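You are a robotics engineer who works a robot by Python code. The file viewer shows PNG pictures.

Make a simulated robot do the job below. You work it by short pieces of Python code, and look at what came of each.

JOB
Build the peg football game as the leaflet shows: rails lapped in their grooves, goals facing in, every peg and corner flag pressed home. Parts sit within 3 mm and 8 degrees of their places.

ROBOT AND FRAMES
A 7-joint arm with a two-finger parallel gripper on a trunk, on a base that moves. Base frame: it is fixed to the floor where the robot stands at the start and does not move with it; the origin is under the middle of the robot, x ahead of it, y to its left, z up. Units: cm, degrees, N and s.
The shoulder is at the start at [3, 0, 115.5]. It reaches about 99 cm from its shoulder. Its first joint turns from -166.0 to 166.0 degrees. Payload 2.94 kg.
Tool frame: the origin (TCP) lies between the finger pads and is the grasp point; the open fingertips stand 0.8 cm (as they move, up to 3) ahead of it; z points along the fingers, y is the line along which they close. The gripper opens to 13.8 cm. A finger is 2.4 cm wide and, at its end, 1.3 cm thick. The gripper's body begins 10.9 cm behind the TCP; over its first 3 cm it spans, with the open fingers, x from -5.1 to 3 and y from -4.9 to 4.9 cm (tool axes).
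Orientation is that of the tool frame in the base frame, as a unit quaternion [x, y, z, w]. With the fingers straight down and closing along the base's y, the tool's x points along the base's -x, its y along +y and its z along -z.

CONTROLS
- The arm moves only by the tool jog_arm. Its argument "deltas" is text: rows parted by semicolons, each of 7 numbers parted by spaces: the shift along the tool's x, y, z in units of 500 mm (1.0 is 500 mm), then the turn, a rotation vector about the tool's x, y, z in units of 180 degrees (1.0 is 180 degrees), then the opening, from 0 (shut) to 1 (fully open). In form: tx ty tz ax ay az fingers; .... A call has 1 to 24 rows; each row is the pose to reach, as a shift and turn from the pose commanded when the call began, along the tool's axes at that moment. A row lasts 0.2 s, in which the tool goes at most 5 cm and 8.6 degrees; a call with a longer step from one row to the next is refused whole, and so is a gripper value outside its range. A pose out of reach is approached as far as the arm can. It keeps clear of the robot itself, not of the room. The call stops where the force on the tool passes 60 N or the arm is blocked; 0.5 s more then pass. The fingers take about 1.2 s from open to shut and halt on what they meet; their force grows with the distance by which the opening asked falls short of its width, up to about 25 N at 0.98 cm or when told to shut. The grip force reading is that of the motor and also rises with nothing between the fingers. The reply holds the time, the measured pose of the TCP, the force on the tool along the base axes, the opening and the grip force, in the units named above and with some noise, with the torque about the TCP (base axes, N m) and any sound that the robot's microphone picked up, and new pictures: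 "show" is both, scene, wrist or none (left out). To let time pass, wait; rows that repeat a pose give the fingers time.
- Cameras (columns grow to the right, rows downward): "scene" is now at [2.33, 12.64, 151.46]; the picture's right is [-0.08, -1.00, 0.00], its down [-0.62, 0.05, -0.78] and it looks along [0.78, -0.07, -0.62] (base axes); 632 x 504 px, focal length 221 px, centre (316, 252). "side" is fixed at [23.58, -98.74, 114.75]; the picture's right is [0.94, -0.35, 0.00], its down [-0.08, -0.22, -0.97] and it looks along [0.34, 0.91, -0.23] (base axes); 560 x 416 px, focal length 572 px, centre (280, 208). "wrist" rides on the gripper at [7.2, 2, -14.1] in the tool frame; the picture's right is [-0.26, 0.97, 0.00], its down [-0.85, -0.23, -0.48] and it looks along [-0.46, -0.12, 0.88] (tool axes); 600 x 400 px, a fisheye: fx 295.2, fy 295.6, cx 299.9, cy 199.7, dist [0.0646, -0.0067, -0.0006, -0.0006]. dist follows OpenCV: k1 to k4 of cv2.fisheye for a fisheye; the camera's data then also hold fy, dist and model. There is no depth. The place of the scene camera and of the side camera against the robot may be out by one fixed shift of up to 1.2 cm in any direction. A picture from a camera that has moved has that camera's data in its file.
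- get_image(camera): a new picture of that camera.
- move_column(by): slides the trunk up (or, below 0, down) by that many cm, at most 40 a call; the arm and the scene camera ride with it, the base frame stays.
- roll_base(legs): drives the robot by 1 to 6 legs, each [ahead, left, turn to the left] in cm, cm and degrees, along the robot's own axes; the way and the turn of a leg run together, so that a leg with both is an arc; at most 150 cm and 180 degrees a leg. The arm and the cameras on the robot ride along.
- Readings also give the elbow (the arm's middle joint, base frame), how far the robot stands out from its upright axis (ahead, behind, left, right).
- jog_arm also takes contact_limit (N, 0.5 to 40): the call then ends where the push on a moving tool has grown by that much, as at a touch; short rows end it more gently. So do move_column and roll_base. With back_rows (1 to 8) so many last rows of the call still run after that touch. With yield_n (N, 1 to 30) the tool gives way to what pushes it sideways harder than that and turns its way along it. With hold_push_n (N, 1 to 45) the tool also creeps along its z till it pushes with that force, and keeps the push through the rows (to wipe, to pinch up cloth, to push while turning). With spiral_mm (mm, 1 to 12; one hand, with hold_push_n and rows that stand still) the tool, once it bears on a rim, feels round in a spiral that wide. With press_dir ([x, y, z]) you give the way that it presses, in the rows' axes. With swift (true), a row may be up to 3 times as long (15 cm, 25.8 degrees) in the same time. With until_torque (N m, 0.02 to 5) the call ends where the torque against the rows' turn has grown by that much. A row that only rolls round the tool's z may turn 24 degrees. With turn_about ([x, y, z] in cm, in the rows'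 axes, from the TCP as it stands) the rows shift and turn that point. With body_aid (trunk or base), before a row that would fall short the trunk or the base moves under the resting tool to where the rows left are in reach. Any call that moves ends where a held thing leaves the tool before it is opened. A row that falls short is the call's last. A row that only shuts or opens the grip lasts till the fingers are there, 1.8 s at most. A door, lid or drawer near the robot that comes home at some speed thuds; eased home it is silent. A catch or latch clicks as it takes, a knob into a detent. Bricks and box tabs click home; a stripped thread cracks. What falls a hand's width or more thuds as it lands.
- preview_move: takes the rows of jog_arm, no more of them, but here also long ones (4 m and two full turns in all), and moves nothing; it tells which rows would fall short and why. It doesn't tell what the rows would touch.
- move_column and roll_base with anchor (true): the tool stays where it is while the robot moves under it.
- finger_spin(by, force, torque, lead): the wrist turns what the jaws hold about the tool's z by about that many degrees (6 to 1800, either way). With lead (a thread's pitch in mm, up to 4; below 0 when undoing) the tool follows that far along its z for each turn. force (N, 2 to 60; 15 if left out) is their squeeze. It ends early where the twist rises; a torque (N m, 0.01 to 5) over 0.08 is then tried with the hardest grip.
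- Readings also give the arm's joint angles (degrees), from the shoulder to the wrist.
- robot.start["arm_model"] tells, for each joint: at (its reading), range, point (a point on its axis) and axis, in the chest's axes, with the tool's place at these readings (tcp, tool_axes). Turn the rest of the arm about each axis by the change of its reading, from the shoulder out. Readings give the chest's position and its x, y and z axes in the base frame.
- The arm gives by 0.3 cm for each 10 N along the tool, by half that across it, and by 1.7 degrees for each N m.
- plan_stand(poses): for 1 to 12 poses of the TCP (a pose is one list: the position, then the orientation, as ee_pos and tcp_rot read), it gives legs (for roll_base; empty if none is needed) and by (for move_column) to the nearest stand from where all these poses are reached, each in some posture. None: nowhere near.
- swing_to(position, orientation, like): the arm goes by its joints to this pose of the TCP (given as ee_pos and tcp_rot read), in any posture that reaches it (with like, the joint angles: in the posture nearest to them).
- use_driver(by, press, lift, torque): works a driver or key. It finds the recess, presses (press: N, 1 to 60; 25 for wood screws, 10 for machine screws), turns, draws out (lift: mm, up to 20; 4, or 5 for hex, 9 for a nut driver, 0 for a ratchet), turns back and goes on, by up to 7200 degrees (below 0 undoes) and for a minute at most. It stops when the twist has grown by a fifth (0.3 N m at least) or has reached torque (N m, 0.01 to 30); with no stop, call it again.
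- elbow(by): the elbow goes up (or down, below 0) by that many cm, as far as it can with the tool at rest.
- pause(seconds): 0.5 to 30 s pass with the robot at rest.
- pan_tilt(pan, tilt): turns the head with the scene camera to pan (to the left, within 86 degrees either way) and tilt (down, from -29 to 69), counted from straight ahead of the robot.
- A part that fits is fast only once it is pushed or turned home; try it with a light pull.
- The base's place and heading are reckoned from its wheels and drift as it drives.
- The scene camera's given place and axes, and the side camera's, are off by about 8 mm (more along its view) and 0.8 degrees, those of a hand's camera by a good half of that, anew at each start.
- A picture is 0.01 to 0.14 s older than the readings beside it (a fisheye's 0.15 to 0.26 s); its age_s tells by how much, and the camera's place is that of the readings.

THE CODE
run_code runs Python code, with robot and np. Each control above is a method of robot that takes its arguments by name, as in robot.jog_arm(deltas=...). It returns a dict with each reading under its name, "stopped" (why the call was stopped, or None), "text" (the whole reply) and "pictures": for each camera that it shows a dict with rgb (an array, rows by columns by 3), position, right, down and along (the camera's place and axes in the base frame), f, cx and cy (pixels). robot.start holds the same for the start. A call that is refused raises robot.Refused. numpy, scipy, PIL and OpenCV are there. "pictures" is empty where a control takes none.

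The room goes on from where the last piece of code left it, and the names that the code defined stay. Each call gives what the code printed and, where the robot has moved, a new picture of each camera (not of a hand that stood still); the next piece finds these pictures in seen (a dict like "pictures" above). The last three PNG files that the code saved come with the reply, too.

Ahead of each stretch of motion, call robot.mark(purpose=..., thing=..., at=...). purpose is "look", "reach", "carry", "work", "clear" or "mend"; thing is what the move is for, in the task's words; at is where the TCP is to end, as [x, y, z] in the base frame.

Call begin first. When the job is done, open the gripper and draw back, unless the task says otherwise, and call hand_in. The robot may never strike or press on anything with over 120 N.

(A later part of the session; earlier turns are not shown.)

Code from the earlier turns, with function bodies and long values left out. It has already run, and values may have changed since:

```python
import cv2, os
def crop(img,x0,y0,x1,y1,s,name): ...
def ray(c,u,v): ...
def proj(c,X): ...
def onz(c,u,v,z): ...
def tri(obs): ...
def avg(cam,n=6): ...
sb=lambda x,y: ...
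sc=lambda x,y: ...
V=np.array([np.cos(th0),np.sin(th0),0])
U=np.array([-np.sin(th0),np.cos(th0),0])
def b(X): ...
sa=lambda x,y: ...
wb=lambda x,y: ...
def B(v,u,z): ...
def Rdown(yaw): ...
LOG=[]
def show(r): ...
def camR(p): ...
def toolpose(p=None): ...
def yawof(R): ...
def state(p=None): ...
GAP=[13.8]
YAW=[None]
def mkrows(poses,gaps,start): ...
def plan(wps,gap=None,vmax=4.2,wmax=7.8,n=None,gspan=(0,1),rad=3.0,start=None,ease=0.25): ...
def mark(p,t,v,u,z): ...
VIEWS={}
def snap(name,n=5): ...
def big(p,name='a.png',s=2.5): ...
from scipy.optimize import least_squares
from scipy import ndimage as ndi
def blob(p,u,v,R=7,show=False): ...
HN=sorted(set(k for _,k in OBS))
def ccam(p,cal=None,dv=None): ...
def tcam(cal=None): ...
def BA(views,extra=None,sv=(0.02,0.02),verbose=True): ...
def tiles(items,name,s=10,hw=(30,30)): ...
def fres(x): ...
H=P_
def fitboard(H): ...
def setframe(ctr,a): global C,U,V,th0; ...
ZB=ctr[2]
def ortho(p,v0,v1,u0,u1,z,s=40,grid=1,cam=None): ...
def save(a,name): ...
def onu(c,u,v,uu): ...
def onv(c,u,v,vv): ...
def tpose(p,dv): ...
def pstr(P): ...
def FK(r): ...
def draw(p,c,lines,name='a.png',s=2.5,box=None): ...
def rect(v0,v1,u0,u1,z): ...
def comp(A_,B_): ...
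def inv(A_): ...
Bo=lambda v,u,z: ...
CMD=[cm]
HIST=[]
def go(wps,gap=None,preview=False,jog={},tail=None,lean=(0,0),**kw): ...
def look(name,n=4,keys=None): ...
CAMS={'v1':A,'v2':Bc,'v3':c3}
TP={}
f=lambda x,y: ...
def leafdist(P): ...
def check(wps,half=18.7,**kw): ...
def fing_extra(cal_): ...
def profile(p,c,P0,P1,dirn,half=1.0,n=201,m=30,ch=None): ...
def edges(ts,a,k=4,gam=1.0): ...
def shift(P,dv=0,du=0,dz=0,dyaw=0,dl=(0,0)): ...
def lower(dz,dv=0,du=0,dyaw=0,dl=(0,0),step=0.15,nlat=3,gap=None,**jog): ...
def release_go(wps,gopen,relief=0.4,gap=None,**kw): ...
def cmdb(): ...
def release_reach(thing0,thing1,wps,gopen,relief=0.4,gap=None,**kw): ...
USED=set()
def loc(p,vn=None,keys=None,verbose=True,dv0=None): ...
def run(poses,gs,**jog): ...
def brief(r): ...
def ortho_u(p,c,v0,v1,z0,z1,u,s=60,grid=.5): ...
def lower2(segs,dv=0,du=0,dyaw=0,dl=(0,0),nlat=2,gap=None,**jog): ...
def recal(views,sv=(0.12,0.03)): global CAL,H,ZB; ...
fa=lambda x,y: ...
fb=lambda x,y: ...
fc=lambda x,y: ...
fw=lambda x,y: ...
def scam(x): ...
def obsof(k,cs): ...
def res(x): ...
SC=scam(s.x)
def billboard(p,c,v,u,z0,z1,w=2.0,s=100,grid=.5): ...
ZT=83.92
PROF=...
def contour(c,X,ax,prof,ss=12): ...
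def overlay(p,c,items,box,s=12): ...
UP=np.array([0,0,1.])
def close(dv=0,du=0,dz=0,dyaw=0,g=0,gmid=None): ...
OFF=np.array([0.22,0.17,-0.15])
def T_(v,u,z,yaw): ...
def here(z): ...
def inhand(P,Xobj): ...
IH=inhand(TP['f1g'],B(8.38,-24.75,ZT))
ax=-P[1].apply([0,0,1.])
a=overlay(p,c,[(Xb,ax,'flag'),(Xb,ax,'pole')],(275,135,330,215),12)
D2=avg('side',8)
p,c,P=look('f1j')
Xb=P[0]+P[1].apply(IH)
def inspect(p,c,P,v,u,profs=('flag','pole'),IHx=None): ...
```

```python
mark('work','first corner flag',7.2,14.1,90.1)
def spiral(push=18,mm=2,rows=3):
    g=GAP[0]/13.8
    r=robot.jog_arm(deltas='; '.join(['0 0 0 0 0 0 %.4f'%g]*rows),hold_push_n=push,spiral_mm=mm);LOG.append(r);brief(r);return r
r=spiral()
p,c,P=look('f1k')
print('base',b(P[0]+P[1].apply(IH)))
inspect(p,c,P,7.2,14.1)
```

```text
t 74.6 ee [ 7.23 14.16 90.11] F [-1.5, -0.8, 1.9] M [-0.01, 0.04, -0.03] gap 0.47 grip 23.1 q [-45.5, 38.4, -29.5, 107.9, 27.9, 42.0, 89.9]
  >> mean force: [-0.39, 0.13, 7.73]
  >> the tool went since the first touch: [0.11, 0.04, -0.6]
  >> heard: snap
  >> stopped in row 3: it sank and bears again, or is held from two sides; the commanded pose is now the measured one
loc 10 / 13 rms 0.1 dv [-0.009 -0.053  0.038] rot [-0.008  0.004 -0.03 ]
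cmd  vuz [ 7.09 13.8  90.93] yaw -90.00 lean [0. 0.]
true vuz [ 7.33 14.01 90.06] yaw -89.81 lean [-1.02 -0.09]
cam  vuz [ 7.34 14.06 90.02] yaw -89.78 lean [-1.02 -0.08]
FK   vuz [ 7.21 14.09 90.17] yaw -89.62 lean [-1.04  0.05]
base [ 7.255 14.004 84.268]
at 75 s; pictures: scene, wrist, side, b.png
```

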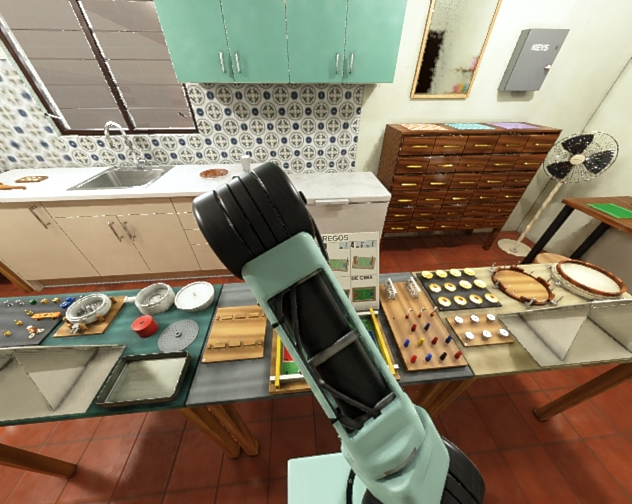

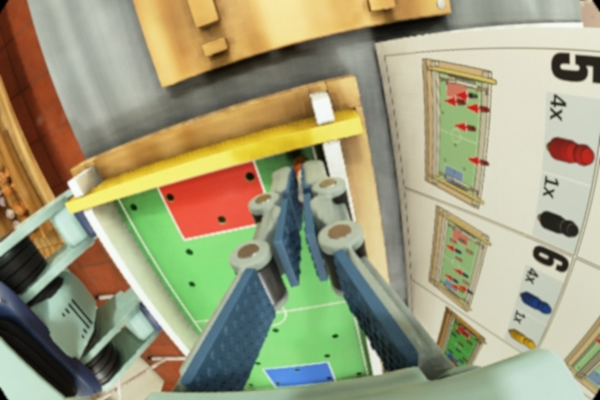

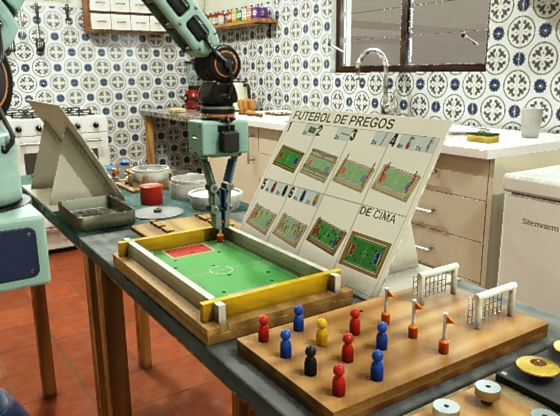

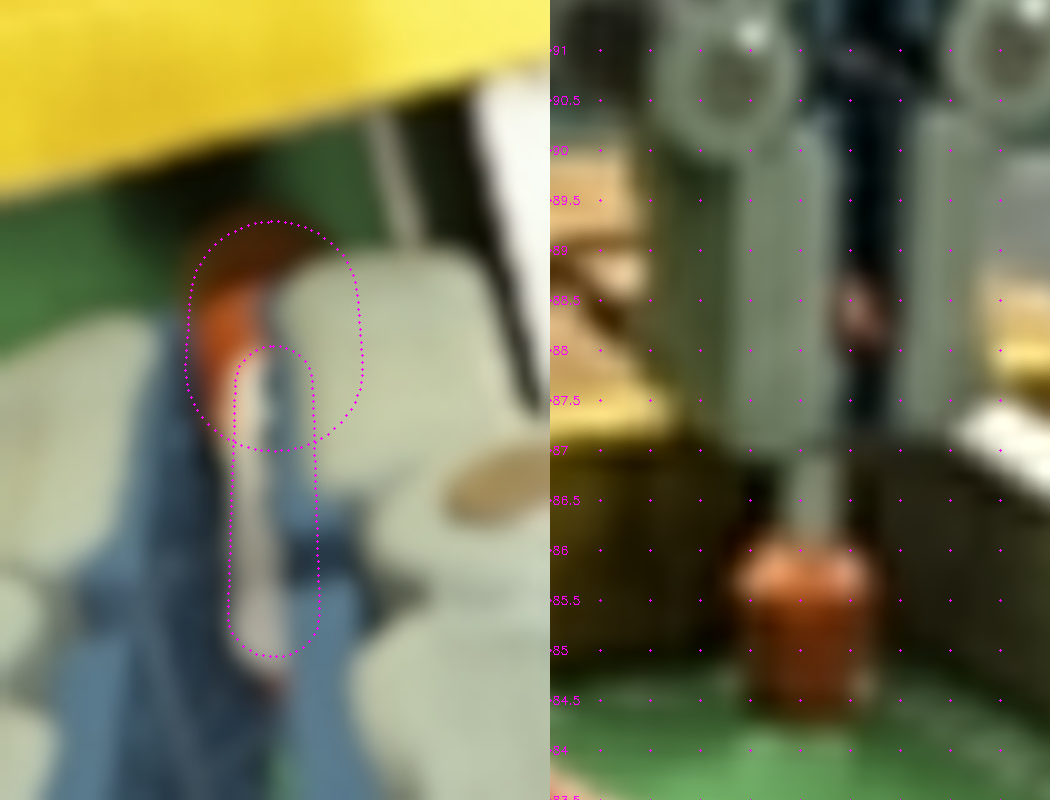

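```python
USED.add('cFL')
def resync(P,p):
    Q=toolpose(p);CMD[0]=((P[0]+Q[0]+np.array(LOG[-1]['ee_pos']))/3,Q[1]);OFF[:]=0
resync(P,p)
FLAGS=[(8.38,-24.75),(8.38,-29.56),(8.38,-34.36),(8.38,-39.15)]
r=release_reach('first corner flag','second corner flag',[here(94.3),T_(8.3,-29.6,94.2,-90),T_(8.3,-29.6,89.85,-90)],1.05,relief=0.0,gap=2.0,vmax=4.4,gspan=(.3,.6),rad=2)
p,c,P=look('f2a')
it=[(B(v,u,ZT),UP,pr) for v,u in FLAGS[1:] for pr in ('flag','pole')]
it2=[(B(v,u,ZT),UP,'peg') for v in (-7.25,-2.05) for u in (-24.75,-29.56,-34.36)]
save(np.hstack([overlay(p,c,it,(275,140,345,280),8),overlay(p,c,it2,(90,140,210,280),8)]),'a.png')
D2=avg('side');crop(D2['rgb'],190,200,260,270,10,'b.png')
```

```text
t 75.3 ee [ 7.38 14.14 89.97] F [0.8, 0.1, -0.3] M [-0.01, -0.03, -0.05] gap 0.99 grip 0.1 q [-45.4, 38.6, -29.5, 107.8, 27.9, 42.0, 89.9]
  >> mean force: [-0.4, -0.31, 1.15]
t 78.8 ee [  8.2  -29.47  89.84] F [-0.4, 0.4, -0.1] M [0.02, -0.01, 0.0] gap 2.0 grip 0.1 q [7.6, 43.2, -31.0, 100.1, 30.0, 45.5, 37.1]
loc 2 / 2 rms 0.33 dv [ 0.011 -0.186 -0.04 ] rot [-0.002  0.002 -0.002]
cmd  vuz [  8.3  -29.6   89.85] yaw -90.00 lean [0. 0.]
true vuz [  8.14 -29.58  89.9 ] yaw -90.25 lean [-0.04  0.28]
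cam  vuz [  8.13 -29.39  89.94] yaw -90.25 lean [-0.04  0.29]
FK   vuz [  8.05 -29.54  89.88] yaw -90.02 lean [-0.13  0.37]
at 79 s; pictures: scene, wrist, side, a.png, b.png
```

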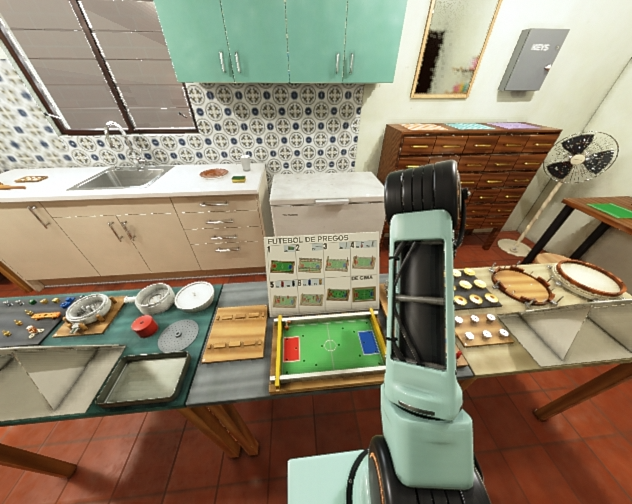

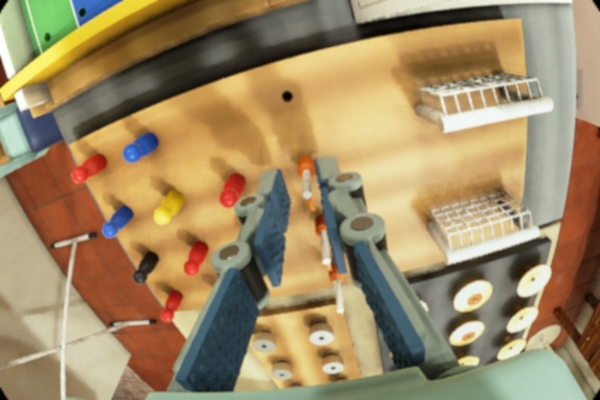

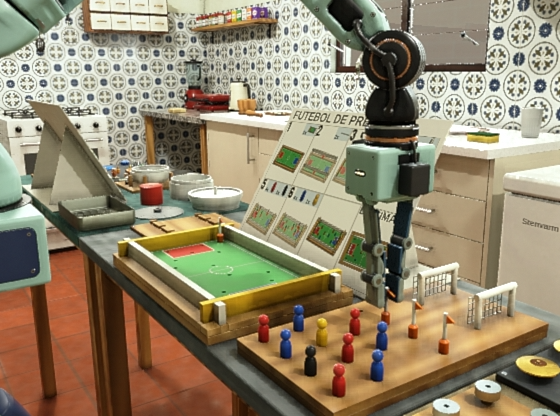

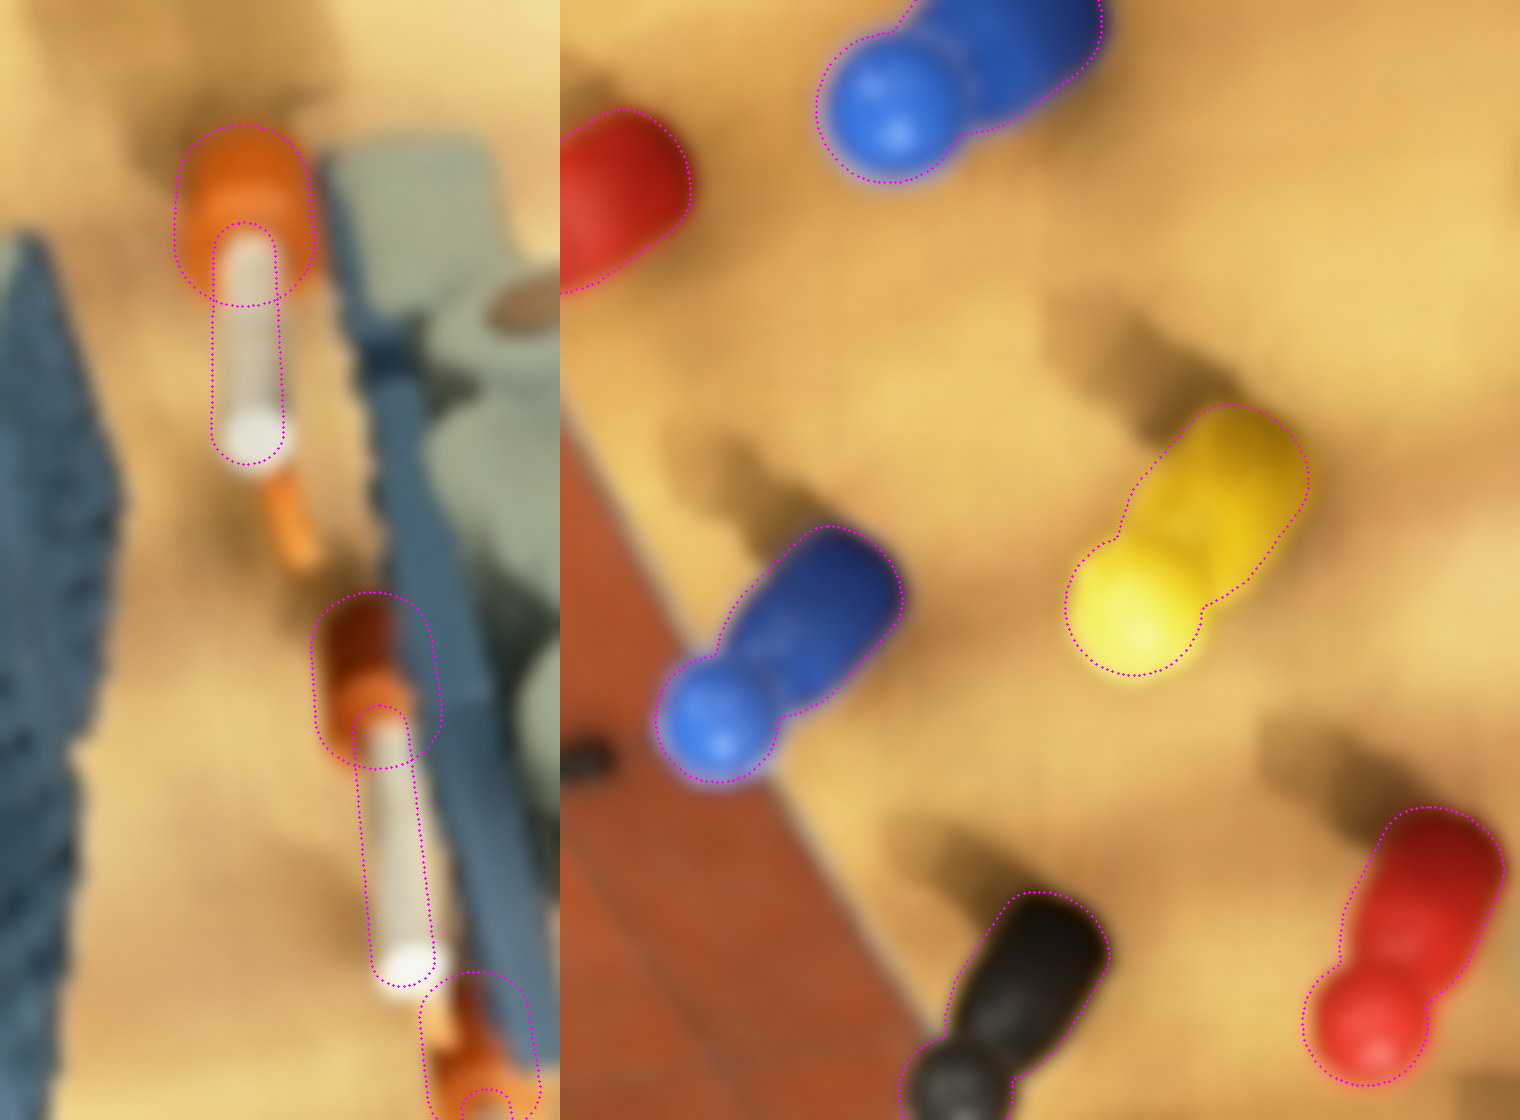

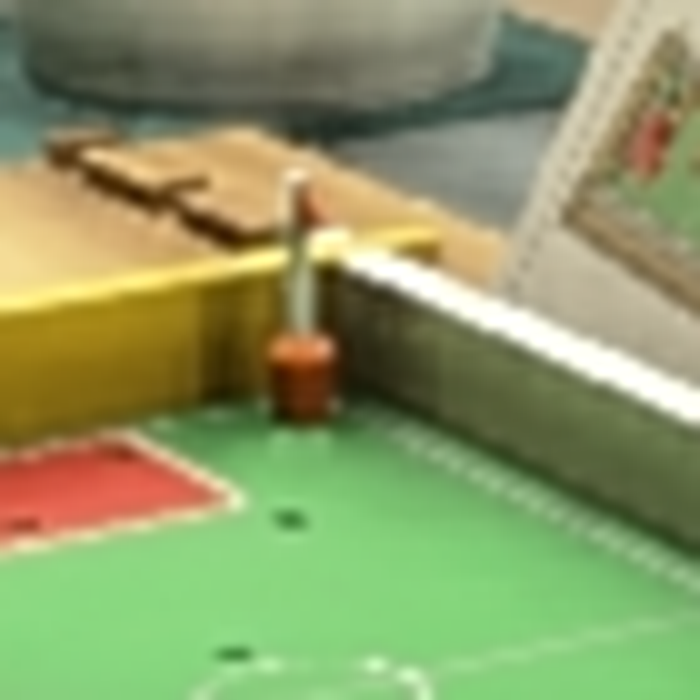

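```python
PEGS={'r1':(-7.24,-24.75),'b1':(-7.24,-29.56),'k':(-7.24,-34.36),'r2':(-7.24,-39.15),'b2':(-2.04,-24.75),'y':(-2.04,-29.56),'r3':(-2.04,-34.36),'b3':(-2.04,-39.15),'r4':(3.16,-29.56),'b4':(3.16,-34.36)}
PLACED={}
def lin(p): return (p['rgb'].astype(np.float32)/255)**2.2
def edge_off(L,q,n,w=2.5):
    ts=np.linspace(-w,w,int(w*8)+1);S=(q[:,None,:]+ts[None,:,None]*n[:,None,:]).astype(np.float32)
    a=cv2.remap(L,S[...,0],S[...,1],cv2.INTER_CUBIC)
    g=np.linalg.norm(ndi.gaussian_filter1d(a,1.5,axis=1,order=1,mode='nearest'),axis=2)
    i=g.argmax(1);gm=g.max(1);ok=(i>1)&(i<len(ts)-2)&(gm>0.004)&(q[:,0]>3)&(q[:,0]<596)&(q[:,1]>3)&(q[:,1]<396)
    wt=np.clip(g-0.6*gm[:,None],0,None);off=(wt*ts).sum(1)/np.maximum(wt.sum(1),1e-9)
    return off,ok
def fingermask(gap):
    tcm=tcam();m=np.zeros((400,600),np.uint8)
    for sy in (1,-1):
        for (x,y0,y1,z0,z1) in ((1.25,0,1.3,-3.3,3.05),(1.7,0.1,1.9,-0.8,0.9),(1.7,0.1,2.2,-4.5,-2.6)):
            P_=[[sx*x,sy*(gap/2+y),z] for sx in (1,-1) for y in (y0,y1) for z in (z0,z1)]
            cv2.fillConvexPoly(m,cv2.convexHull(proj(tcm,P_).round().astype(np.int32)),1)
        P_=[[sx*1.3,sy*(gap/2+y),-3.5] for sx in (1,-1) for y in (0,1.8)]+[[sx*1.3,sy*y,-10.5] for sx in (1,-1) for y in (1.2,3.6)]
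        cv2.fillConvexPoly(m,cv2.convexHull(proj(tcm,P_).round().astype(np.int32)),1)
    m[350:]=1
    return m
def objobs(p,c,X,ax,prof,mask,L,w=2.5,sel=None):
    q,n=contour(c,X,ax,PROF[prof]);off,ok=edge_off(L,q,n,w)
    qi=np.clip(q.round().astype(int),0,[599,399]);ok&=mask[qi[:,1],qi[:,0]]==0
    if sel is not None: ok&=sel(q,n)
    return q[ok],n[ok],off[ok]
def visible(c,X):
    if (X-c['position'])@c['along']<5: return False
    u,v=proj(c,X)[0];return 0<u<600 and 0<v<380
TH={}
def loc2(p,gap,skip=(),verbose=True):
    L=lin(p);mask=cv2.dilate(fingermask(gap),np.ones((5,5),np.uint8));dv=np.zeros(6)
    objs={k:B(*PEGS[k],ZT) for k in PEGS if k not in skip}
    pts={k:H[k] for k in HN if k not in USED};pts.update(TH)
    for it_,w in enumerate((4.5,3,2.5,2)):
        c=ccam(p,None,dv);E=[];O={}
        for k,X in objs.items():
            if not visible(c,X): continue
            q,n,off=objobs(p,c,X,UP,'peg',mask,L,w)
            if len(q)>25: E.append((k,X+UP*1.5,proj(c,X+UP*1.5)[0],n,off))
        for k,X in pts.items():
            if not visible(c,X): continue
            u,v=proj(c,X)[0]
            if not(8<u<592 and 8<v<392) or mask[int(v),int(u)]: continue
            d=np.linalg.norm(X-c['position']);q=blob(p,u,v,R=int(np.clip(round(0.33*295/d+3),4,12)))
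            if q and np.hypot(q[0]-u,q[1]-v)<1.7*w and q[2]<4.5*(0.33*295/d)**2+8: O[k]=(X,np.array(q[:2]))
        def res(x):
            cc=ccam(p,None,x[:6]);out=[]
            for k,X,q0,n,off in E:
                e=(n@(proj(cc,X)[0]-q0)+x[6]-off)/0.5;out.append(np.sign(e)*np.sqrt(np.log1p(e**2))*0.35)
            for k,(X,q) in O.items():
                e=(proj(cc,X)[0]-q)/(0.2*w/2);out.append(np.sign(e)*np.sqrt(np.log1p((e/1.5)**2))*1.5)
            return np.concatenate(out+[x[:3]/0.15,x[3:6]/0.03,[x[6]/0.5]])
        s=least_squares(res,np.r_[dv,0]);dv=s.x[:6]
    c=ccam(p,None,dv)
    if verbose: print('loc2 pegs',len(E),'holes',len(O),'res',[round(float(np.linalg.norm(proj(c,X)[0]-q)),1) for X,q in O.values()],'bias',s.x[6].round(2),'dv',np.round([dv[:3]@V,dv[:3]@U,dv[2]],3))
    return c,dv
def fitobj(p,c,X,ax,prof,gap,sel=None,dirs=None,ws=(4,3,2.5,2),bias0=0,sb=0.3):
    L=lin(p);mask=cv2.dilate(fingermask(gap),np.ones((3,3),np.uint8));X=X.copy();dirs=dirs or (V,U)
    for w in ws:
        q,n,off=objobs(p,c,X,ax,prof,mask,L,w,sel)
        Xm=X+ax*0.7;J=np.stack([(proj(c,Xm+d*0.01)[0]-proj(c,Xm)[0])/0.01 for d in dirs],1)
        s=least_squares(lambda x:np.r_[(n@(J@x[:2])+x[2]-off)/0.4,(x[2]-bias0)/sb*3,x[:2]/0.3],np.zeros(3),loss='cauchy')
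        X=X+s.x[0]*dirs[0]+s.x[1]*dirs[1]
    return X,len(q),s.x[2],float(np.median(np.abs(s.fun[:-3]))*.4)
TH['tf1']=B(8.38,-24.75,ZT)
for vn,g in (('f1a',2.0),('f2a',2.0),('h6',1.0),('h7',1.0)):
    th_=TH;TH={} if vn!='f2a' else TH
    c,dv=loc2(VIEWS[vn],g);TH=th_;print(vn,pstr(tpose(VIEWS[vn],dv)))
    if vn!='f2a':
        c=CAMS[vn]
        for k in PEGS:
            if visible(c,B(*PEGS[k],ZT)):
                try:
                    X,n_,bi,e=fitobj(VIEWS[vn],c,B(*PEGS[k],ZT),UP,'peg',g)
                    if n_>60: print('  ',k,np.round(b(X)[:2]-PEGS[k],3),n_,round(bi,2),round(e,2))
                except Exception as ex: pass
c,dv=loc2(VIEWS['f2a'],2.0)
print(b(onz(c,*blob(VIEWS['f2a'],287,96,8)[:2],ZT)))
X,n_,bi,e=fitobj(VIEWS['f2a'],c,B(*FLAGS[1],ZT),UP,'flag',2.0);print(b(X),n_,bi,e)
X,n_,bi,e=fitobj(VIEWS['f1a'],CAMS['f1a'],B(*FLAGS[0],ZT),UP,'flag',2.0);print(b(X),n_,bi,e)
a=VIEWS['f2a']['rgb'].copy();a[fingermask(2.0)>0]//=2;save(cv2.resize(a,None,fx=2,fy=2),'a.png')
```

```text
loc2 pegs 5 holes 6 res [0.1, 1.1, 0.3, 0.8, 0.5, 0.7] bias 0.32 dv [-0.063 -0.033  0.049]
f1a vuz [  8.54 -24.56  89.65] yaw -89.57 lean [-0.12  0.03]
   r1 [0.091 0.027] 126 0.37 0.15
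   b1 [0.12  0.066] 123 0.2 0.11
   k [0.128 0.1  ] 118 0.1 0.13
numpy/_core/fromnumeric.py:3860: RuntimeWarning: Mean of empty slice.
  return _methods._mean(a, axis=axis, dtype=dtype,
numpy/_core/_methods.py:144: RuntimeWarning: invalid value encountered in scalar divide
  ret = ret.dtype.type(ret / rcount)
   b2 [0.097 0.034] 131 0.25 0.12
   y [0.063 0.054] 129 0.51 0.23
loc2 pegs 8 holes 3 res [0.7, 0.9, 0.4] bias 0.29 dv [-0.062 -0.181 -0.044]
f2a vuz [  8.07 -29.58  89.89] yaw -90.23 lean [-0.03  0.27]
loc2 pegs 10 holes 12 res [0.3, 0.1, 0.0, 0.1, 0.1, 0.1, 0.1, 0.1, 0.2, 0.2, 0.1, 0.1] bias 0.26 dv [-0.032 -0.009 -0.107]
h6 vuz [  0.19 -16.59  92.  ] yaw 0.05 lean [-0.11  0.03]
   r1 [0.025 0.055] 118 0.15 0.16
   b1 [0.012 0.076] 126 0.24 0.14
   k [0.014 0.117] 124 0.2 0.13
   r2 [0.012 0.115] 117 0.21 0.15
   b2 [-0.016  0.051] 115 0.23 0.12
   y [-0.007  0.041] 118 0.33 0.18
   r3 [-0.012  0.072] 116 0.19 0.17
   b3 [-0.013  0.091] 111 0.23 0.12
   r4 [-0.048  0.078] 115 0.15 0.12
   b4 [-0.034  0.072] 111 0.24 0.1
loc2 pegs 10 holes 9 res [1.2, 0.2, 0.2, 0.6, 0.2, 0.6, 0.1, 0.4, 0.3] bias 0.27 dv [-0.038 -0.123  0.066]
h7 vuz [ -0.09 -16.5   88.01] yaw 0.04 lean [-0.07  0.12]
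   r1 [0.046 0.091] 157 0.23 0.11
   b1 [0.048 0.122] 156 0.29 0.18
   k [0.056 0.22 ] 145 0.09 0.23
   r2 [0.056 0.071] 78 0.02 0.14
   b2 [-0.003  0.084] 145 0.24 0.12
   y [0.01  0.106] 143 0.32 0.2
   r3 [-0.005  0.203] 137 0.17 0.13
   b3 [0.003 0.212] 127 0.08 0.15
   r4 [-0.057  0.15 ] 139 0.16 0.13
   b4 [-0.051  0.19 ] 130 0.16 0.1
loc2 pegs 8 holes 3 res [0.7, 0.9, 0.4] bias 0.29 dv [-0.062 -0.181 -0.044]
[  8.382 -24.774  83.92 ]
[  8.396 -29.637  83.92 ] 61 -0.018237591248969277 0.26533981538234824
[  8.39  -24.775  83.92 ] 92 0.22746908674260652 0.14952451176514808
at 79 s; pictures: a.png
```

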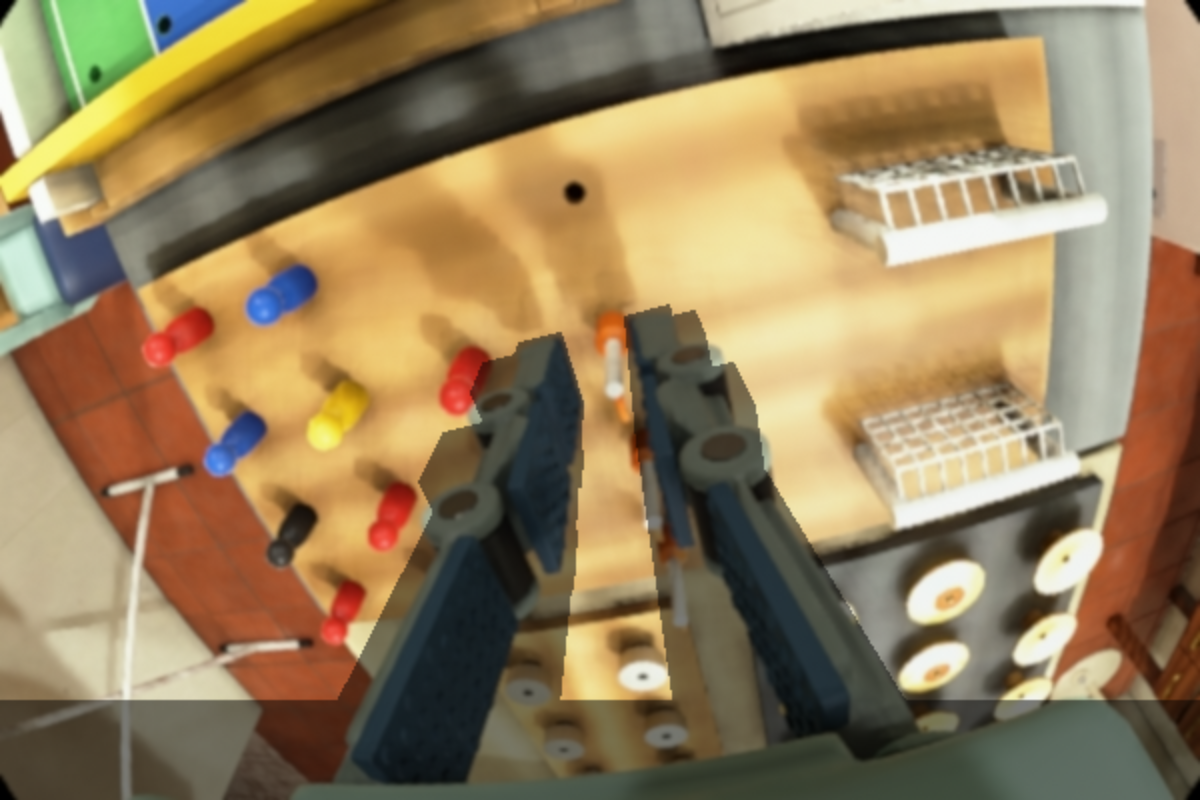

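```python
def pegprof(rb,hb,hc,rh,z0=0): return [(z0,rb-.08),(z0+.08,rb),(hb,rb),(hb+.4,rb-.1),(hb+.7,rb-.26),(hb+.85,.3)]+[(hc-rh*np.cos(a),rh*np.sin(a)) for a in np.radians(np.arange(45,181,15))]
GI={k:(round((v+7.24)/5.2),round((-24.75-u)/4.8)) for k,(v,u) in PEGS.items()}
def pegpos(x,k): i,j=GI[k];return B(x[0]+i*x[2]+j*x[4],x[1]-j*x[3]+i*x[4],ZT)
x=np.array([-7.24,-24.75,5.2,4.8,0, .68,1.4,2.77,.61,0., .2])
vs=[('f1a',2.0),('f1g',.5),('h6',1.0),('h7',1.0),('v1',8.0),('w1',13.8)]
for it_ in range(3):
    Jr=[];rr=[]
    for vn,g in vs:
        p_=VIEWS[vn];c=CAMS[vn];L=lin(p_);mask=cv2.dilate(fingermask(g),np.ones((5,5),np.uint8))
        for k in PEGS:
            X=pegpos(x,k)
            if not visible(c,X) or not visible(c,X+3.5*UP): continue
            q,n=contour(c,X,UP,pegprof(*x[5:10]));off,ok=edge_off(L,q,n,2.5)
            qi=np.clip(q.round().astype(int),0,[599,399]);ok&=mask[qi[:,1],qi[:,0]]==0
            if ok.sum()<40: continue
            q,n,off=q[ok],n[ok],off[ok];J=np.zeros((len(q),11));J[:,10]=1
            from scipy.spatial import cKDTree
            for i in range(10):
                if i<5:
                    x2=x.copy();x2[i]+=.01;J[:,i]=n@(proj(c,pegpos(x2,k)+1.5*UP)[0]-proj(c,X+1.5*UP)[0])/.01
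                else:
                    x2=x.copy();x2[i]+=.12;q2,n2=contour(c,X,UP,pegprof(*x2[5:10]));j=cKDTree(q2).query(q)[1];J[:,i]=((q2[j]-q)*n2[j]).sum(1)/.12
            Jr.append(J);rr.append(off-x[10])
    J=np.vstack(Jr);r_=np.concatenate(rr)
    s=least_squares(lambda d:(J@d-r_)/.3,np.zeros(11),loss='cauchy');x=x+s.x;print(x,np.median(np.abs(s.fun))*.3)
PROF['peg']=pegprof(*x[5:10]);XP=x
for k in PEGS: PEGS[k]=tuple(b(pegpos(x,k))[:2])
print([np.round([x[0]+3*x[2]+j*x[4],x[1]-j*x[3]+3*x[4]],3) for j in range(4)])
c,dv=loc2(VIEWS['f2a'],2.0);print(pstr(tpose(VIEWS['f2a'],dv)))
print(b(onz(c,*blob(VIEWS['f2a'],287,96,8)[:2],ZT)))
X,n_,bi,e=fitobj(VIEWS['f2a'],c,B(*FLAGS[1],ZT),UP,'flag',2.0);print(b(X),n_,bi,e)
```

```text
[ -7.213 -24.751   5.198   4.804  -0.003   0.7     1.406   2.687   0.629  -0.13   -0.097] 0.24193109608697205
[ -7.214 -24.749   5.2     4.805  -0.003   0.706   1.376   2.676   0.638  -0.147  -0.121] 0.24832348794712095
[ -7.215 -24.749   5.2     4.805  -0.003   0.707   1.374   2.673   0.639  -0.147  -0.125] 0.24925392313690847
[array([  8.386, -24.759]), array([  8.383, -29.565]), array([  8.38, -34.37]), array([  8.376, -39.175])]
loc2 pegs 8 holes 3 res [0.7, 0.2, 0.5] bias -0.15 dv [-0.038 -0.178 -0.137]
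vuz [  8.09 -29.57  89.8 ] yaw -90.22 lean [-0.03  0.29]
[  8.412 -24.759  83.92 ]
[  8.428 -29.599  83.92 ] 61 -0.03672230952175462 0.26793843889394076
at 79 s; pictures: none, as the robot has not moved
```

```python
EX,EY,EZ=np.eye(3)
def fit_inhand(p,IH0,prof,gap,sel=None):
    X,n_,bi,e=fitobj(p,tcam(),np.array(IH0,float),-EZ,prof,gap,sel=sel,dirs=(EX,EY),bias0=0,sb=0.01)
    return X,n_,e
selflag=lambda q,n:(n[:,1]<0.15)
print('seated truth',inhand(TP['f1k'],H['cFL']))
for vn in ('f1g','f1h','f1i','f1j','f1k'):
    print(vn,fit_inhand(VIEWS[vn],IH,'flag',0.47,selflag))
```

```text
seated truth [ 0.117 -0.006  5.753]
f1g (array([-0.026,  0.053,  5.788]), 20, 0.14928830592388298)
f1h (array([-0.011,  0.01 ,  5.788]), 20, 0.067543848657671)
f1i (array([-0.007,  0.008,  5.788]), 21, 0.09624828372134085)
f1j (array([-0.014, -0.09 ,  5.788]), 19, 0.09402406046410049)
f1k (array([0.098, 0.04 , 5.788]), 15, 0.32839506372365823)
at 79 s; pictures: none, as the robot has not moved
```

```python
ims=[]
for vn in ('f1g','f1h','f1i','f1j','f1k'):
    p_=dict(VIEWS[vn]);p_['rgb']=(255*(p_['rgb']/255.)**0.7).astype(np.uint8)
    ims.append(overlay(p_,tcam(),[(IH,-EZ,'flag'),(IH,-EZ,'pole')],(287,148,315,210),11))
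save(np.hstack(ims),'a.png')
```

```text
at 79 s; pictures: a.png
```

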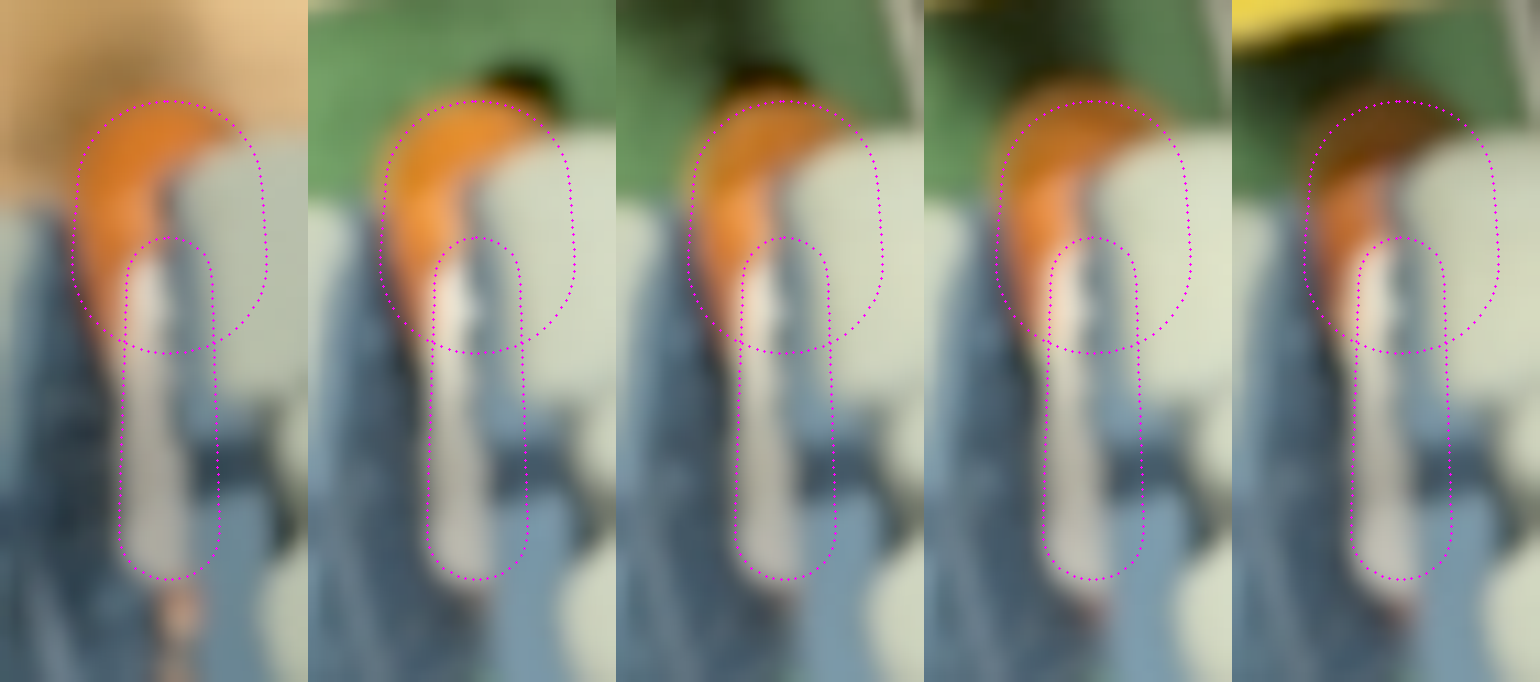

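```python
FLAGS=[(8.39,-24.76),(8.385,-29.565),(8.38,-34.37),(8.38,-39.175)]
TH['tf1']=B(*FLAGS[0],ZT)
GONE=set()
def look2(name,gap,n=4):
    p=snap(name,n);c,dv=loc2(p,gap,skip=GONE);P=tpose(p,dv)
    print('cmd ',pstr(CMD[0]),'\ntrue',pstr(P),'\ncam ',pstr(toolpose(p)))
    HIST.append((name,CMD[0],P,LOG[-1]));CAMS[name]=c;TP[name]=P
    return p,c,P
r=close(0.27,0.0,0.0,0.1)
p,c,P=look2('f2g',0.5)
IH=inhand(P,B(*FLAGS[1],ZT));print(IH,fit_inhand(p,IH,'flag',0.47,selflag))
if 0.35<r['finger_gap']<0.6:
    mark('carry','second corner flag',-7.2,14.1,91.7)
    r=go([here(95.8),T_(-7.2,14.1,95.7,-90),T_(-7.2,14.1,91.7,-90)],vmax=4.2,rad=2.2)
    p,c,P=look('f2h');print(fit_inhand(p,IH,'flag',0.47,selflag))
    print('base',b(P[0]+P[1].apply(IH)))
    inspect(p,c,P,-7.2,14.1)
```

```text
t 79.9 ee [  8.4  -29.5   89.98] F [0.3, 0.4, 0.4] M [-0.03, 0.02, 0.02] gap 0.46 grip 23.1 q [7.5, 43.4, -31.0, 99.5, 30.0, 45.8, 37.4]
loc2 pegs 8 holes 3 res [1.1, 0.2, 0.1] bias -0.18 dv [-0.088 -0.088 -0.078]
cmd  vuz [  8.57 -29.6   89.85] yaw -89.90 lean [0. 0.] 
true vuz [  8.38 -29.61  89.82] yaw -90.20 lean [-0.06  0.3 ] 
cam  vuz [  8.47 -29.52  89.89] yaw -90.20 lean [-0.06  0.31]
[0.016 0.009 5.896] (array([0.009, 0.184, 5.896]), 28, 0.27835397012564134)
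t 83.6 ee [-7.31 14.19 91.71] F [0.2, -0.2, 0.5] M [0.0, 0.04, -0.01] gap 0.46 grip 23.1 q [-57.6, 21.0, -28.4, 134.0, 21.3, 28.9, 102.6]
loc 8 / 10 rms 0.08 dv [-0.151  0.084  0.157] rot [-0.008 -0.002 -0.013]
cmd  vuz [-7.2 14.1 91.7] yaw -90.00 lean [0. 0.]
true vuz [-7.33 14.14 91.86] yaw -90.20 lean [-0.01  0.18]
cam  vuz [-7.18 14.06 91.71] yaw -90.18 lean [-0.01  0.19]
FK   vuz [-7.23 14.   91.7 ] yaw -90.12 lean [-0.06  0.31]
(array([0.029, 0.025, 5.896]), 24, 0.12520074892055374)
base [-7.326 14.18  85.967]
at 84 s; pictures: scene, wrist, side, b.png
```

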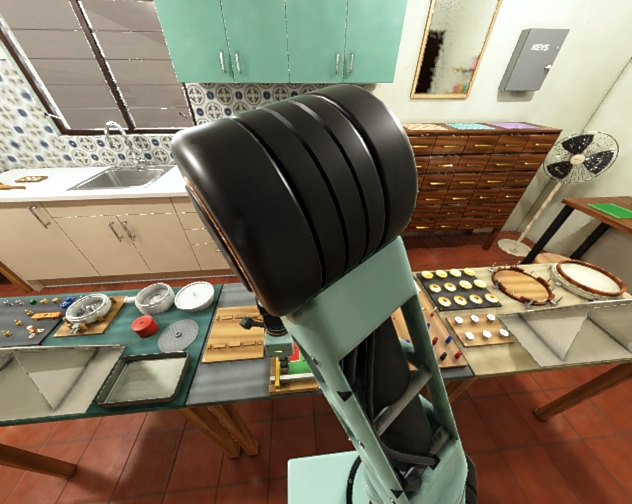

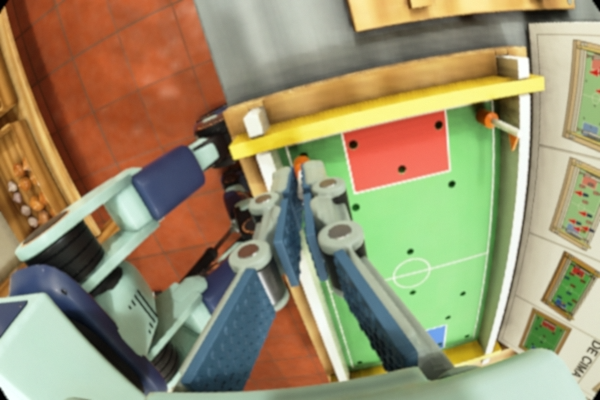

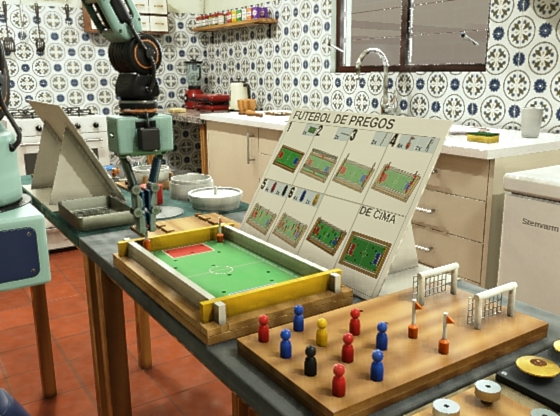

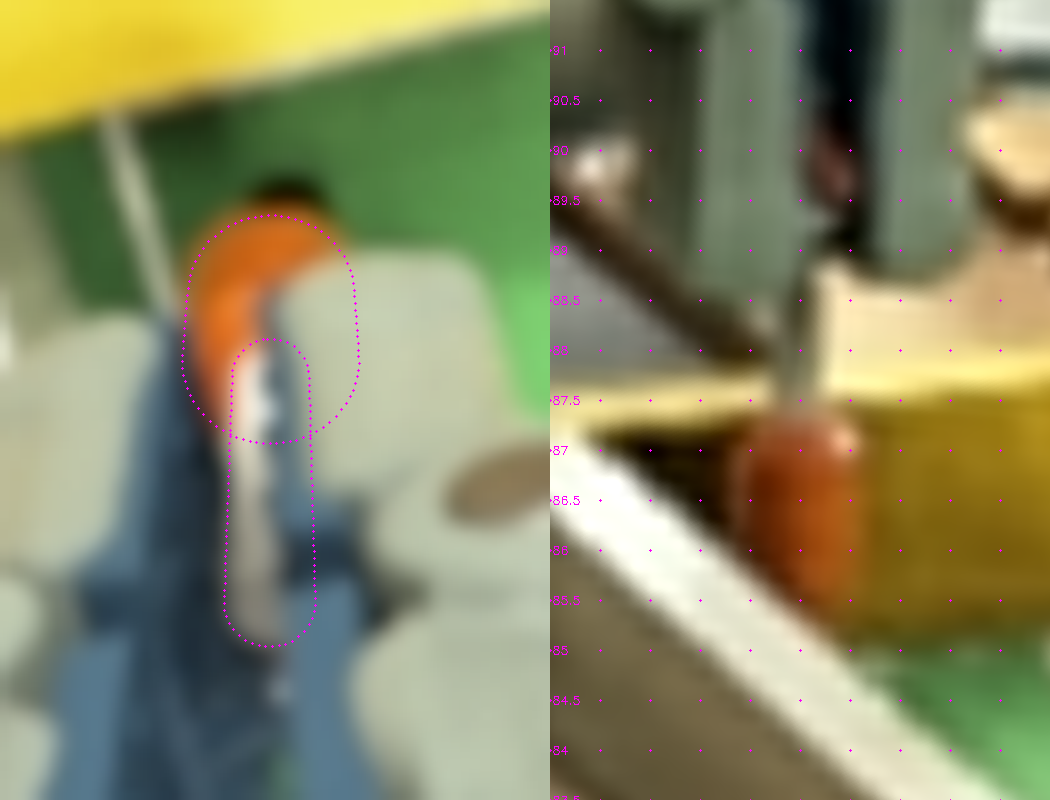

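```python
HT={'cFL':(7.21,14.11),'cNL':(-7.21,14.11),'cFR':(7.21,-14.11),'cNR':(-7.21,-14.11),'kL':(0,11.2),'kR':(0,-11.21),'mL':(0,2.8),'mR':(0,-2.8),'dLF':(4.205,8.805),'dLN':(-4.205,8.805),'dRF':(4.2,-8.805),'dRN':(-4.205,-8.805),'fL':(-5.805,5.205),'fR':(5.805,-5.205)}
def err(P,key,IH_):
    e=b(P[0]+P[1].apply(IH_));return np.array([HT[key][0]-e[0],HT[key][1]-e[1],e[2]-ZB])
def approach(key,P,name,gain=0.7,clear=1.08):
    e=err(P,key,IH)
    r=lower2([(-(e[2]-clear),0.25)],dv=gain*e[0],du=gain*e[1],contact_limit=6) if False else lower2([(-max(e[2]-clear,0.15),0.25)],dv=gain*e[0],du=gain*e[1])
    p,c,P=look(name);print('err',err(P,key,IH));return p,c,P
def press(key,P,thing,name,over=0.55,lim=20):
    e=err(P,key,IH);mark('work',thing,*HT[key],b(P[0])[2]-e[2])
    r=lower2([(-0.14,0.07),(-(e[2]+over-0.14),0.14)],dv=e[0],du=e[1],contact_limit=lim)
    p,c,P=look(name);print('err',err(P,key,IH));return r,p,c,P
p,c,P=approach('cNL',P,'f2i',gain=0.4)
if np.hypot(*err(P,'cNL',IH)[:2])<0.25:
    r,p,c,P=press('cNL',P,'second corner flag','f2j')
inspect(p,c,P,-7.2,14.1)
```

```text
t 84.5 ee [-7.14 14.05 91.07] F [-1.3, 0.1, 0.5] M [-0.04, 0.01, 0.02] gap 0.46 grip 23.5 q [-56.8, 22.0, -27.6, 133.9, 22.2, 28.2, 101.7]
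loc 8 / 8 rms 0.06 dv [0.099 0.03  0.078] rot [ 0.002 -0.005  0.011]
cmd  vuz [-7.15 14.07 91.12] yaw -90.00 lean [0. 0.]
true vuz [-7.02 14.07 91.22] yaw -90.21 lean [-0.21  0.18]
cam  vuz [-7.12 14.04 91.14] yaw -90.22 lean [-0.21  0.18]
FK   vuz [-7.19 14.   91.13] yaw -90.06 lean [-0.15  0.25]
err [-0.179  0.001  1.023]
t 87.3 ee [-7.21 14.07 90.13] F [-1.7, -0.9, 17.8] M [-0.04, 0.12, 0.02] gap 0.46 grip 22.8 q [-55.3, 23.5, -26.0, 134.0, 24.0, 26.5, 100.0]
  >> heard: snap
loc 8 / 10 rms 0.1 dv [ 0.057 -0.064  0.095] rot [ 0.006 -0.009 -0.039]
cmd  vuz [-7.33 14.07 89.54] yaw -90.00 lean [0. 0.]
true vuz [-7.18 14.06 90.16] yaw -90.21 lean [-0.04  0.39]
cam  vuz [-7.24 14.13 90.06] yaw -90.17 lean [-0.05  0.38]
FK   vuz [-7.12 14.17 90.16] yaw -90.01 lean [-0.01  0.45]
err [-0.035 -0.01  -0.041]
at 87 s; pictures: scene, wrist, side, b.png
```

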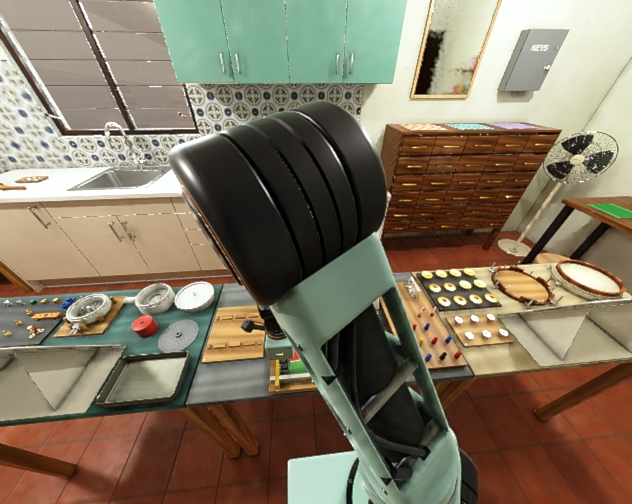

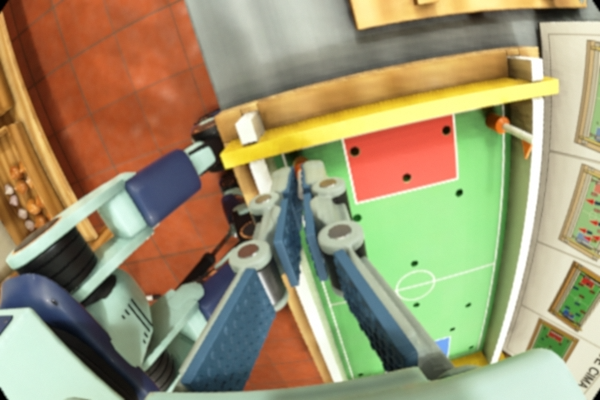

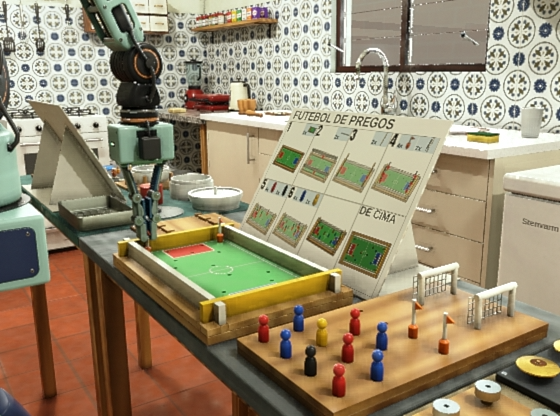

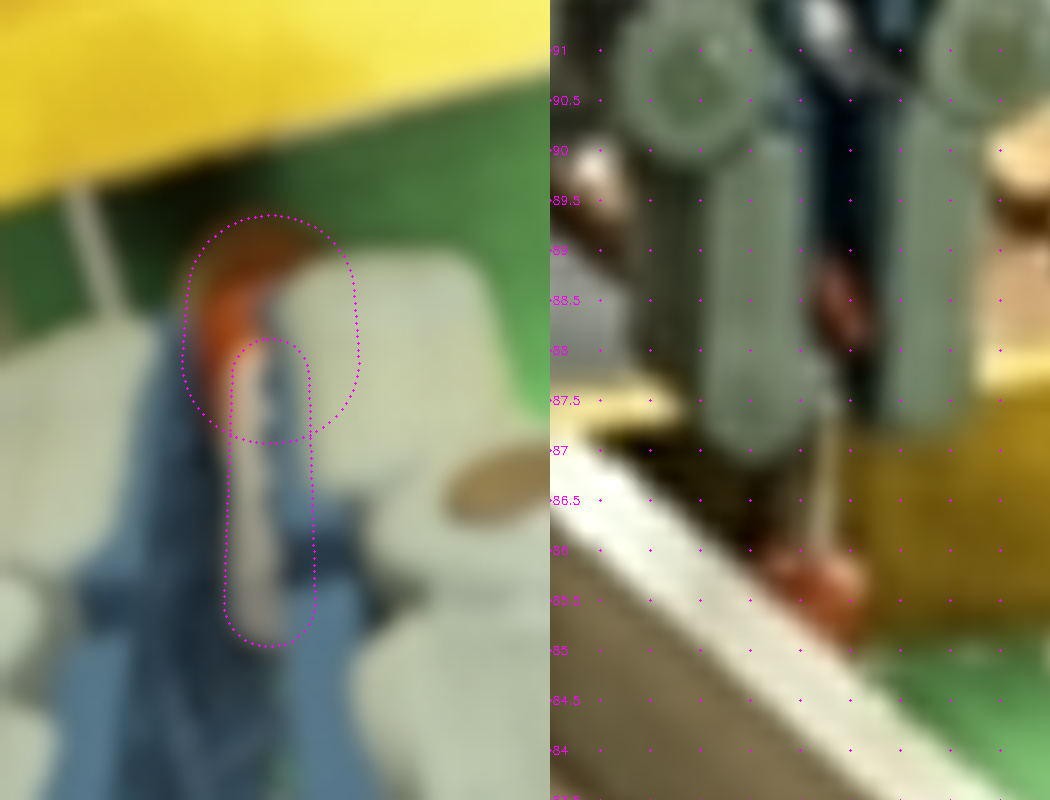

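```python
USED.add('cNL');TH['tf2']=B(*FLAGS[1],ZT)
def relief_of(r): return float(np.clip(r['wrist_force'][2]/33,0,0.7))
def pickflag(i,prev,thing,r):
    global IH
    v,u=FLAGS[i]
    r=release_reach(prev,thing,[here(94.3),T_(v,u,94.2,-90),T_(v,u,89.85,-90)],1.05,relief=relief_of(r),gap=2.0,vmax=4.4,gspan=(.3,.6),rad=2)
    p,c,P=look2('f%da'%(i+1),2.0);e=b(P[0])
    X,n_,bi,e2=fitobj(p,c,B(v,u,ZT),UP,'flag',2.0);print('flag seen at',b(X),n_,e2)
    assert np.hypot(*(b(X)[:2]-[v,u]))<0.2 and np.hypot(e[0]-v,e[1]-u)<0.6
    r=close(v-0.02-e[0],u-e[1],np.clip(89.85-e[2],-.2,.2),-90-yawof(P[1]))
    p,c,P=look2('f%dg'%(i+1),0.5)
    IH=inhand(P,B(v,u,ZT));print('IH',IH);assert 0.35<r['finger_gap']<0.6
    return r
r=pickflag(2,'second corner flag','third corner flag',r)
mark('carry','third corner flag',7.2,-14.1,91.6)
r=go([here(95.5),T_(7.2,-14.1,95.4,-90),T_(7.2,-14.1,91.55,-90)],vmax=3.8,rad=2.2)
p,c,P=look('f3h');print(fit_inhand(p,IH,'flag',0.47,selflag),'err',err(P,'cFR',IH))
inspect(p,c,P,7.2,-14.1)
```

```text
t 88.2 ee [-7.06 14.05 89.93] F [-0.5, 0.1, 0.1] M [0.03, 0.0, 0.0] gap 1.0 grip 0.1 q [-55.2, 23.6, -25.8, 134.2, 24.2, 26.2, 99.9]
t 92.0 ee [  8.37 -34.4   89.69] F [0.2, -0.2, -0.4] M [0.03, -0.05, 0.01] gap 1.94 grip 0.0 q [13.6, 46.3, -30.1, 94.0, 29.5, 47.7, 34.1]
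loc2 pegs 10 holes 2 res [0.1, 0.3] bias -0.19 dv [-0.038 -0.144  0.16 ]
cmd  vuz [  8.38 -34.37  89.85] yaw -90.00 lean [0. 0.] 
true vuz [  8.26 -34.43  89.72] yaw -90.03 lean [ 0.12 -0.08] 
cam  vuz [  8.3  -34.29  89.56] yaw -90.01 lean [ 0.11 -0.07]
flag seen at [  8.38  -34.352  83.92 ] 76 0.30972125320700555
t 92.7 ee [  8.45 -34.2   89.77] F [0.1, 0.3, 0.1] M [0.01, 0.0, 0.0] gap 0.47 grip 22.9 q [13.4, 46.1, -30.2, 94.0, 29.4, 47.9, 34.4]
loc2 pegs 10 holes 2 res [0.1, 0.2] bias -0.22 dv [-0.088 -0.213  0.061]
cmd  vuz [  8.48 -34.31  89.98] yaw -89.97 lean [0. 0.] 
true vuz [  8.34 -34.33  89.8 ] yaw -90.07 lean [ 0.18 -0.12] 
cam  vuz [  8.43 -34.12  89.74] yaw -90.05 lean [ 0.17 -0.11]
IH [-0.025  0.022  5.88 ]
t 95.1 ee [  7.37 -14.11  91.58] F [0.0, -0.8, -0.4] M [-0.03, 0.0, 0.0] gap 0.47 grip 23.0 q [-11.3, 33.2, -30.4, 114.3, 26.5, 39.2, 54.5]
loc 8 / 8 rms 0.16 dv [-0.14  -0.069 -0.055] rot [0.007 0.004 0.005]
cmd  vuz [  7.2  -14.1   91.55] yaw -90.00 lean [0. 0.]
true vuz [  7.23 -14.12  91.58] yaw -90.10 lean [0.24 0.16]
cam  vuz [  7.37 -14.06  91.63] yaw -90.10 lean [0.25 0.15]
FK   vuz [  7.24 -13.96  91.56] yaw -89.95 lean [0.19 0.26]
(array([0.027, 0.064, 5.88 ]), 25, 0.08757170687504154) err [-0.067  0.023  1.394]
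at 95 s; pictures: scene, wrist, side, b.png
```

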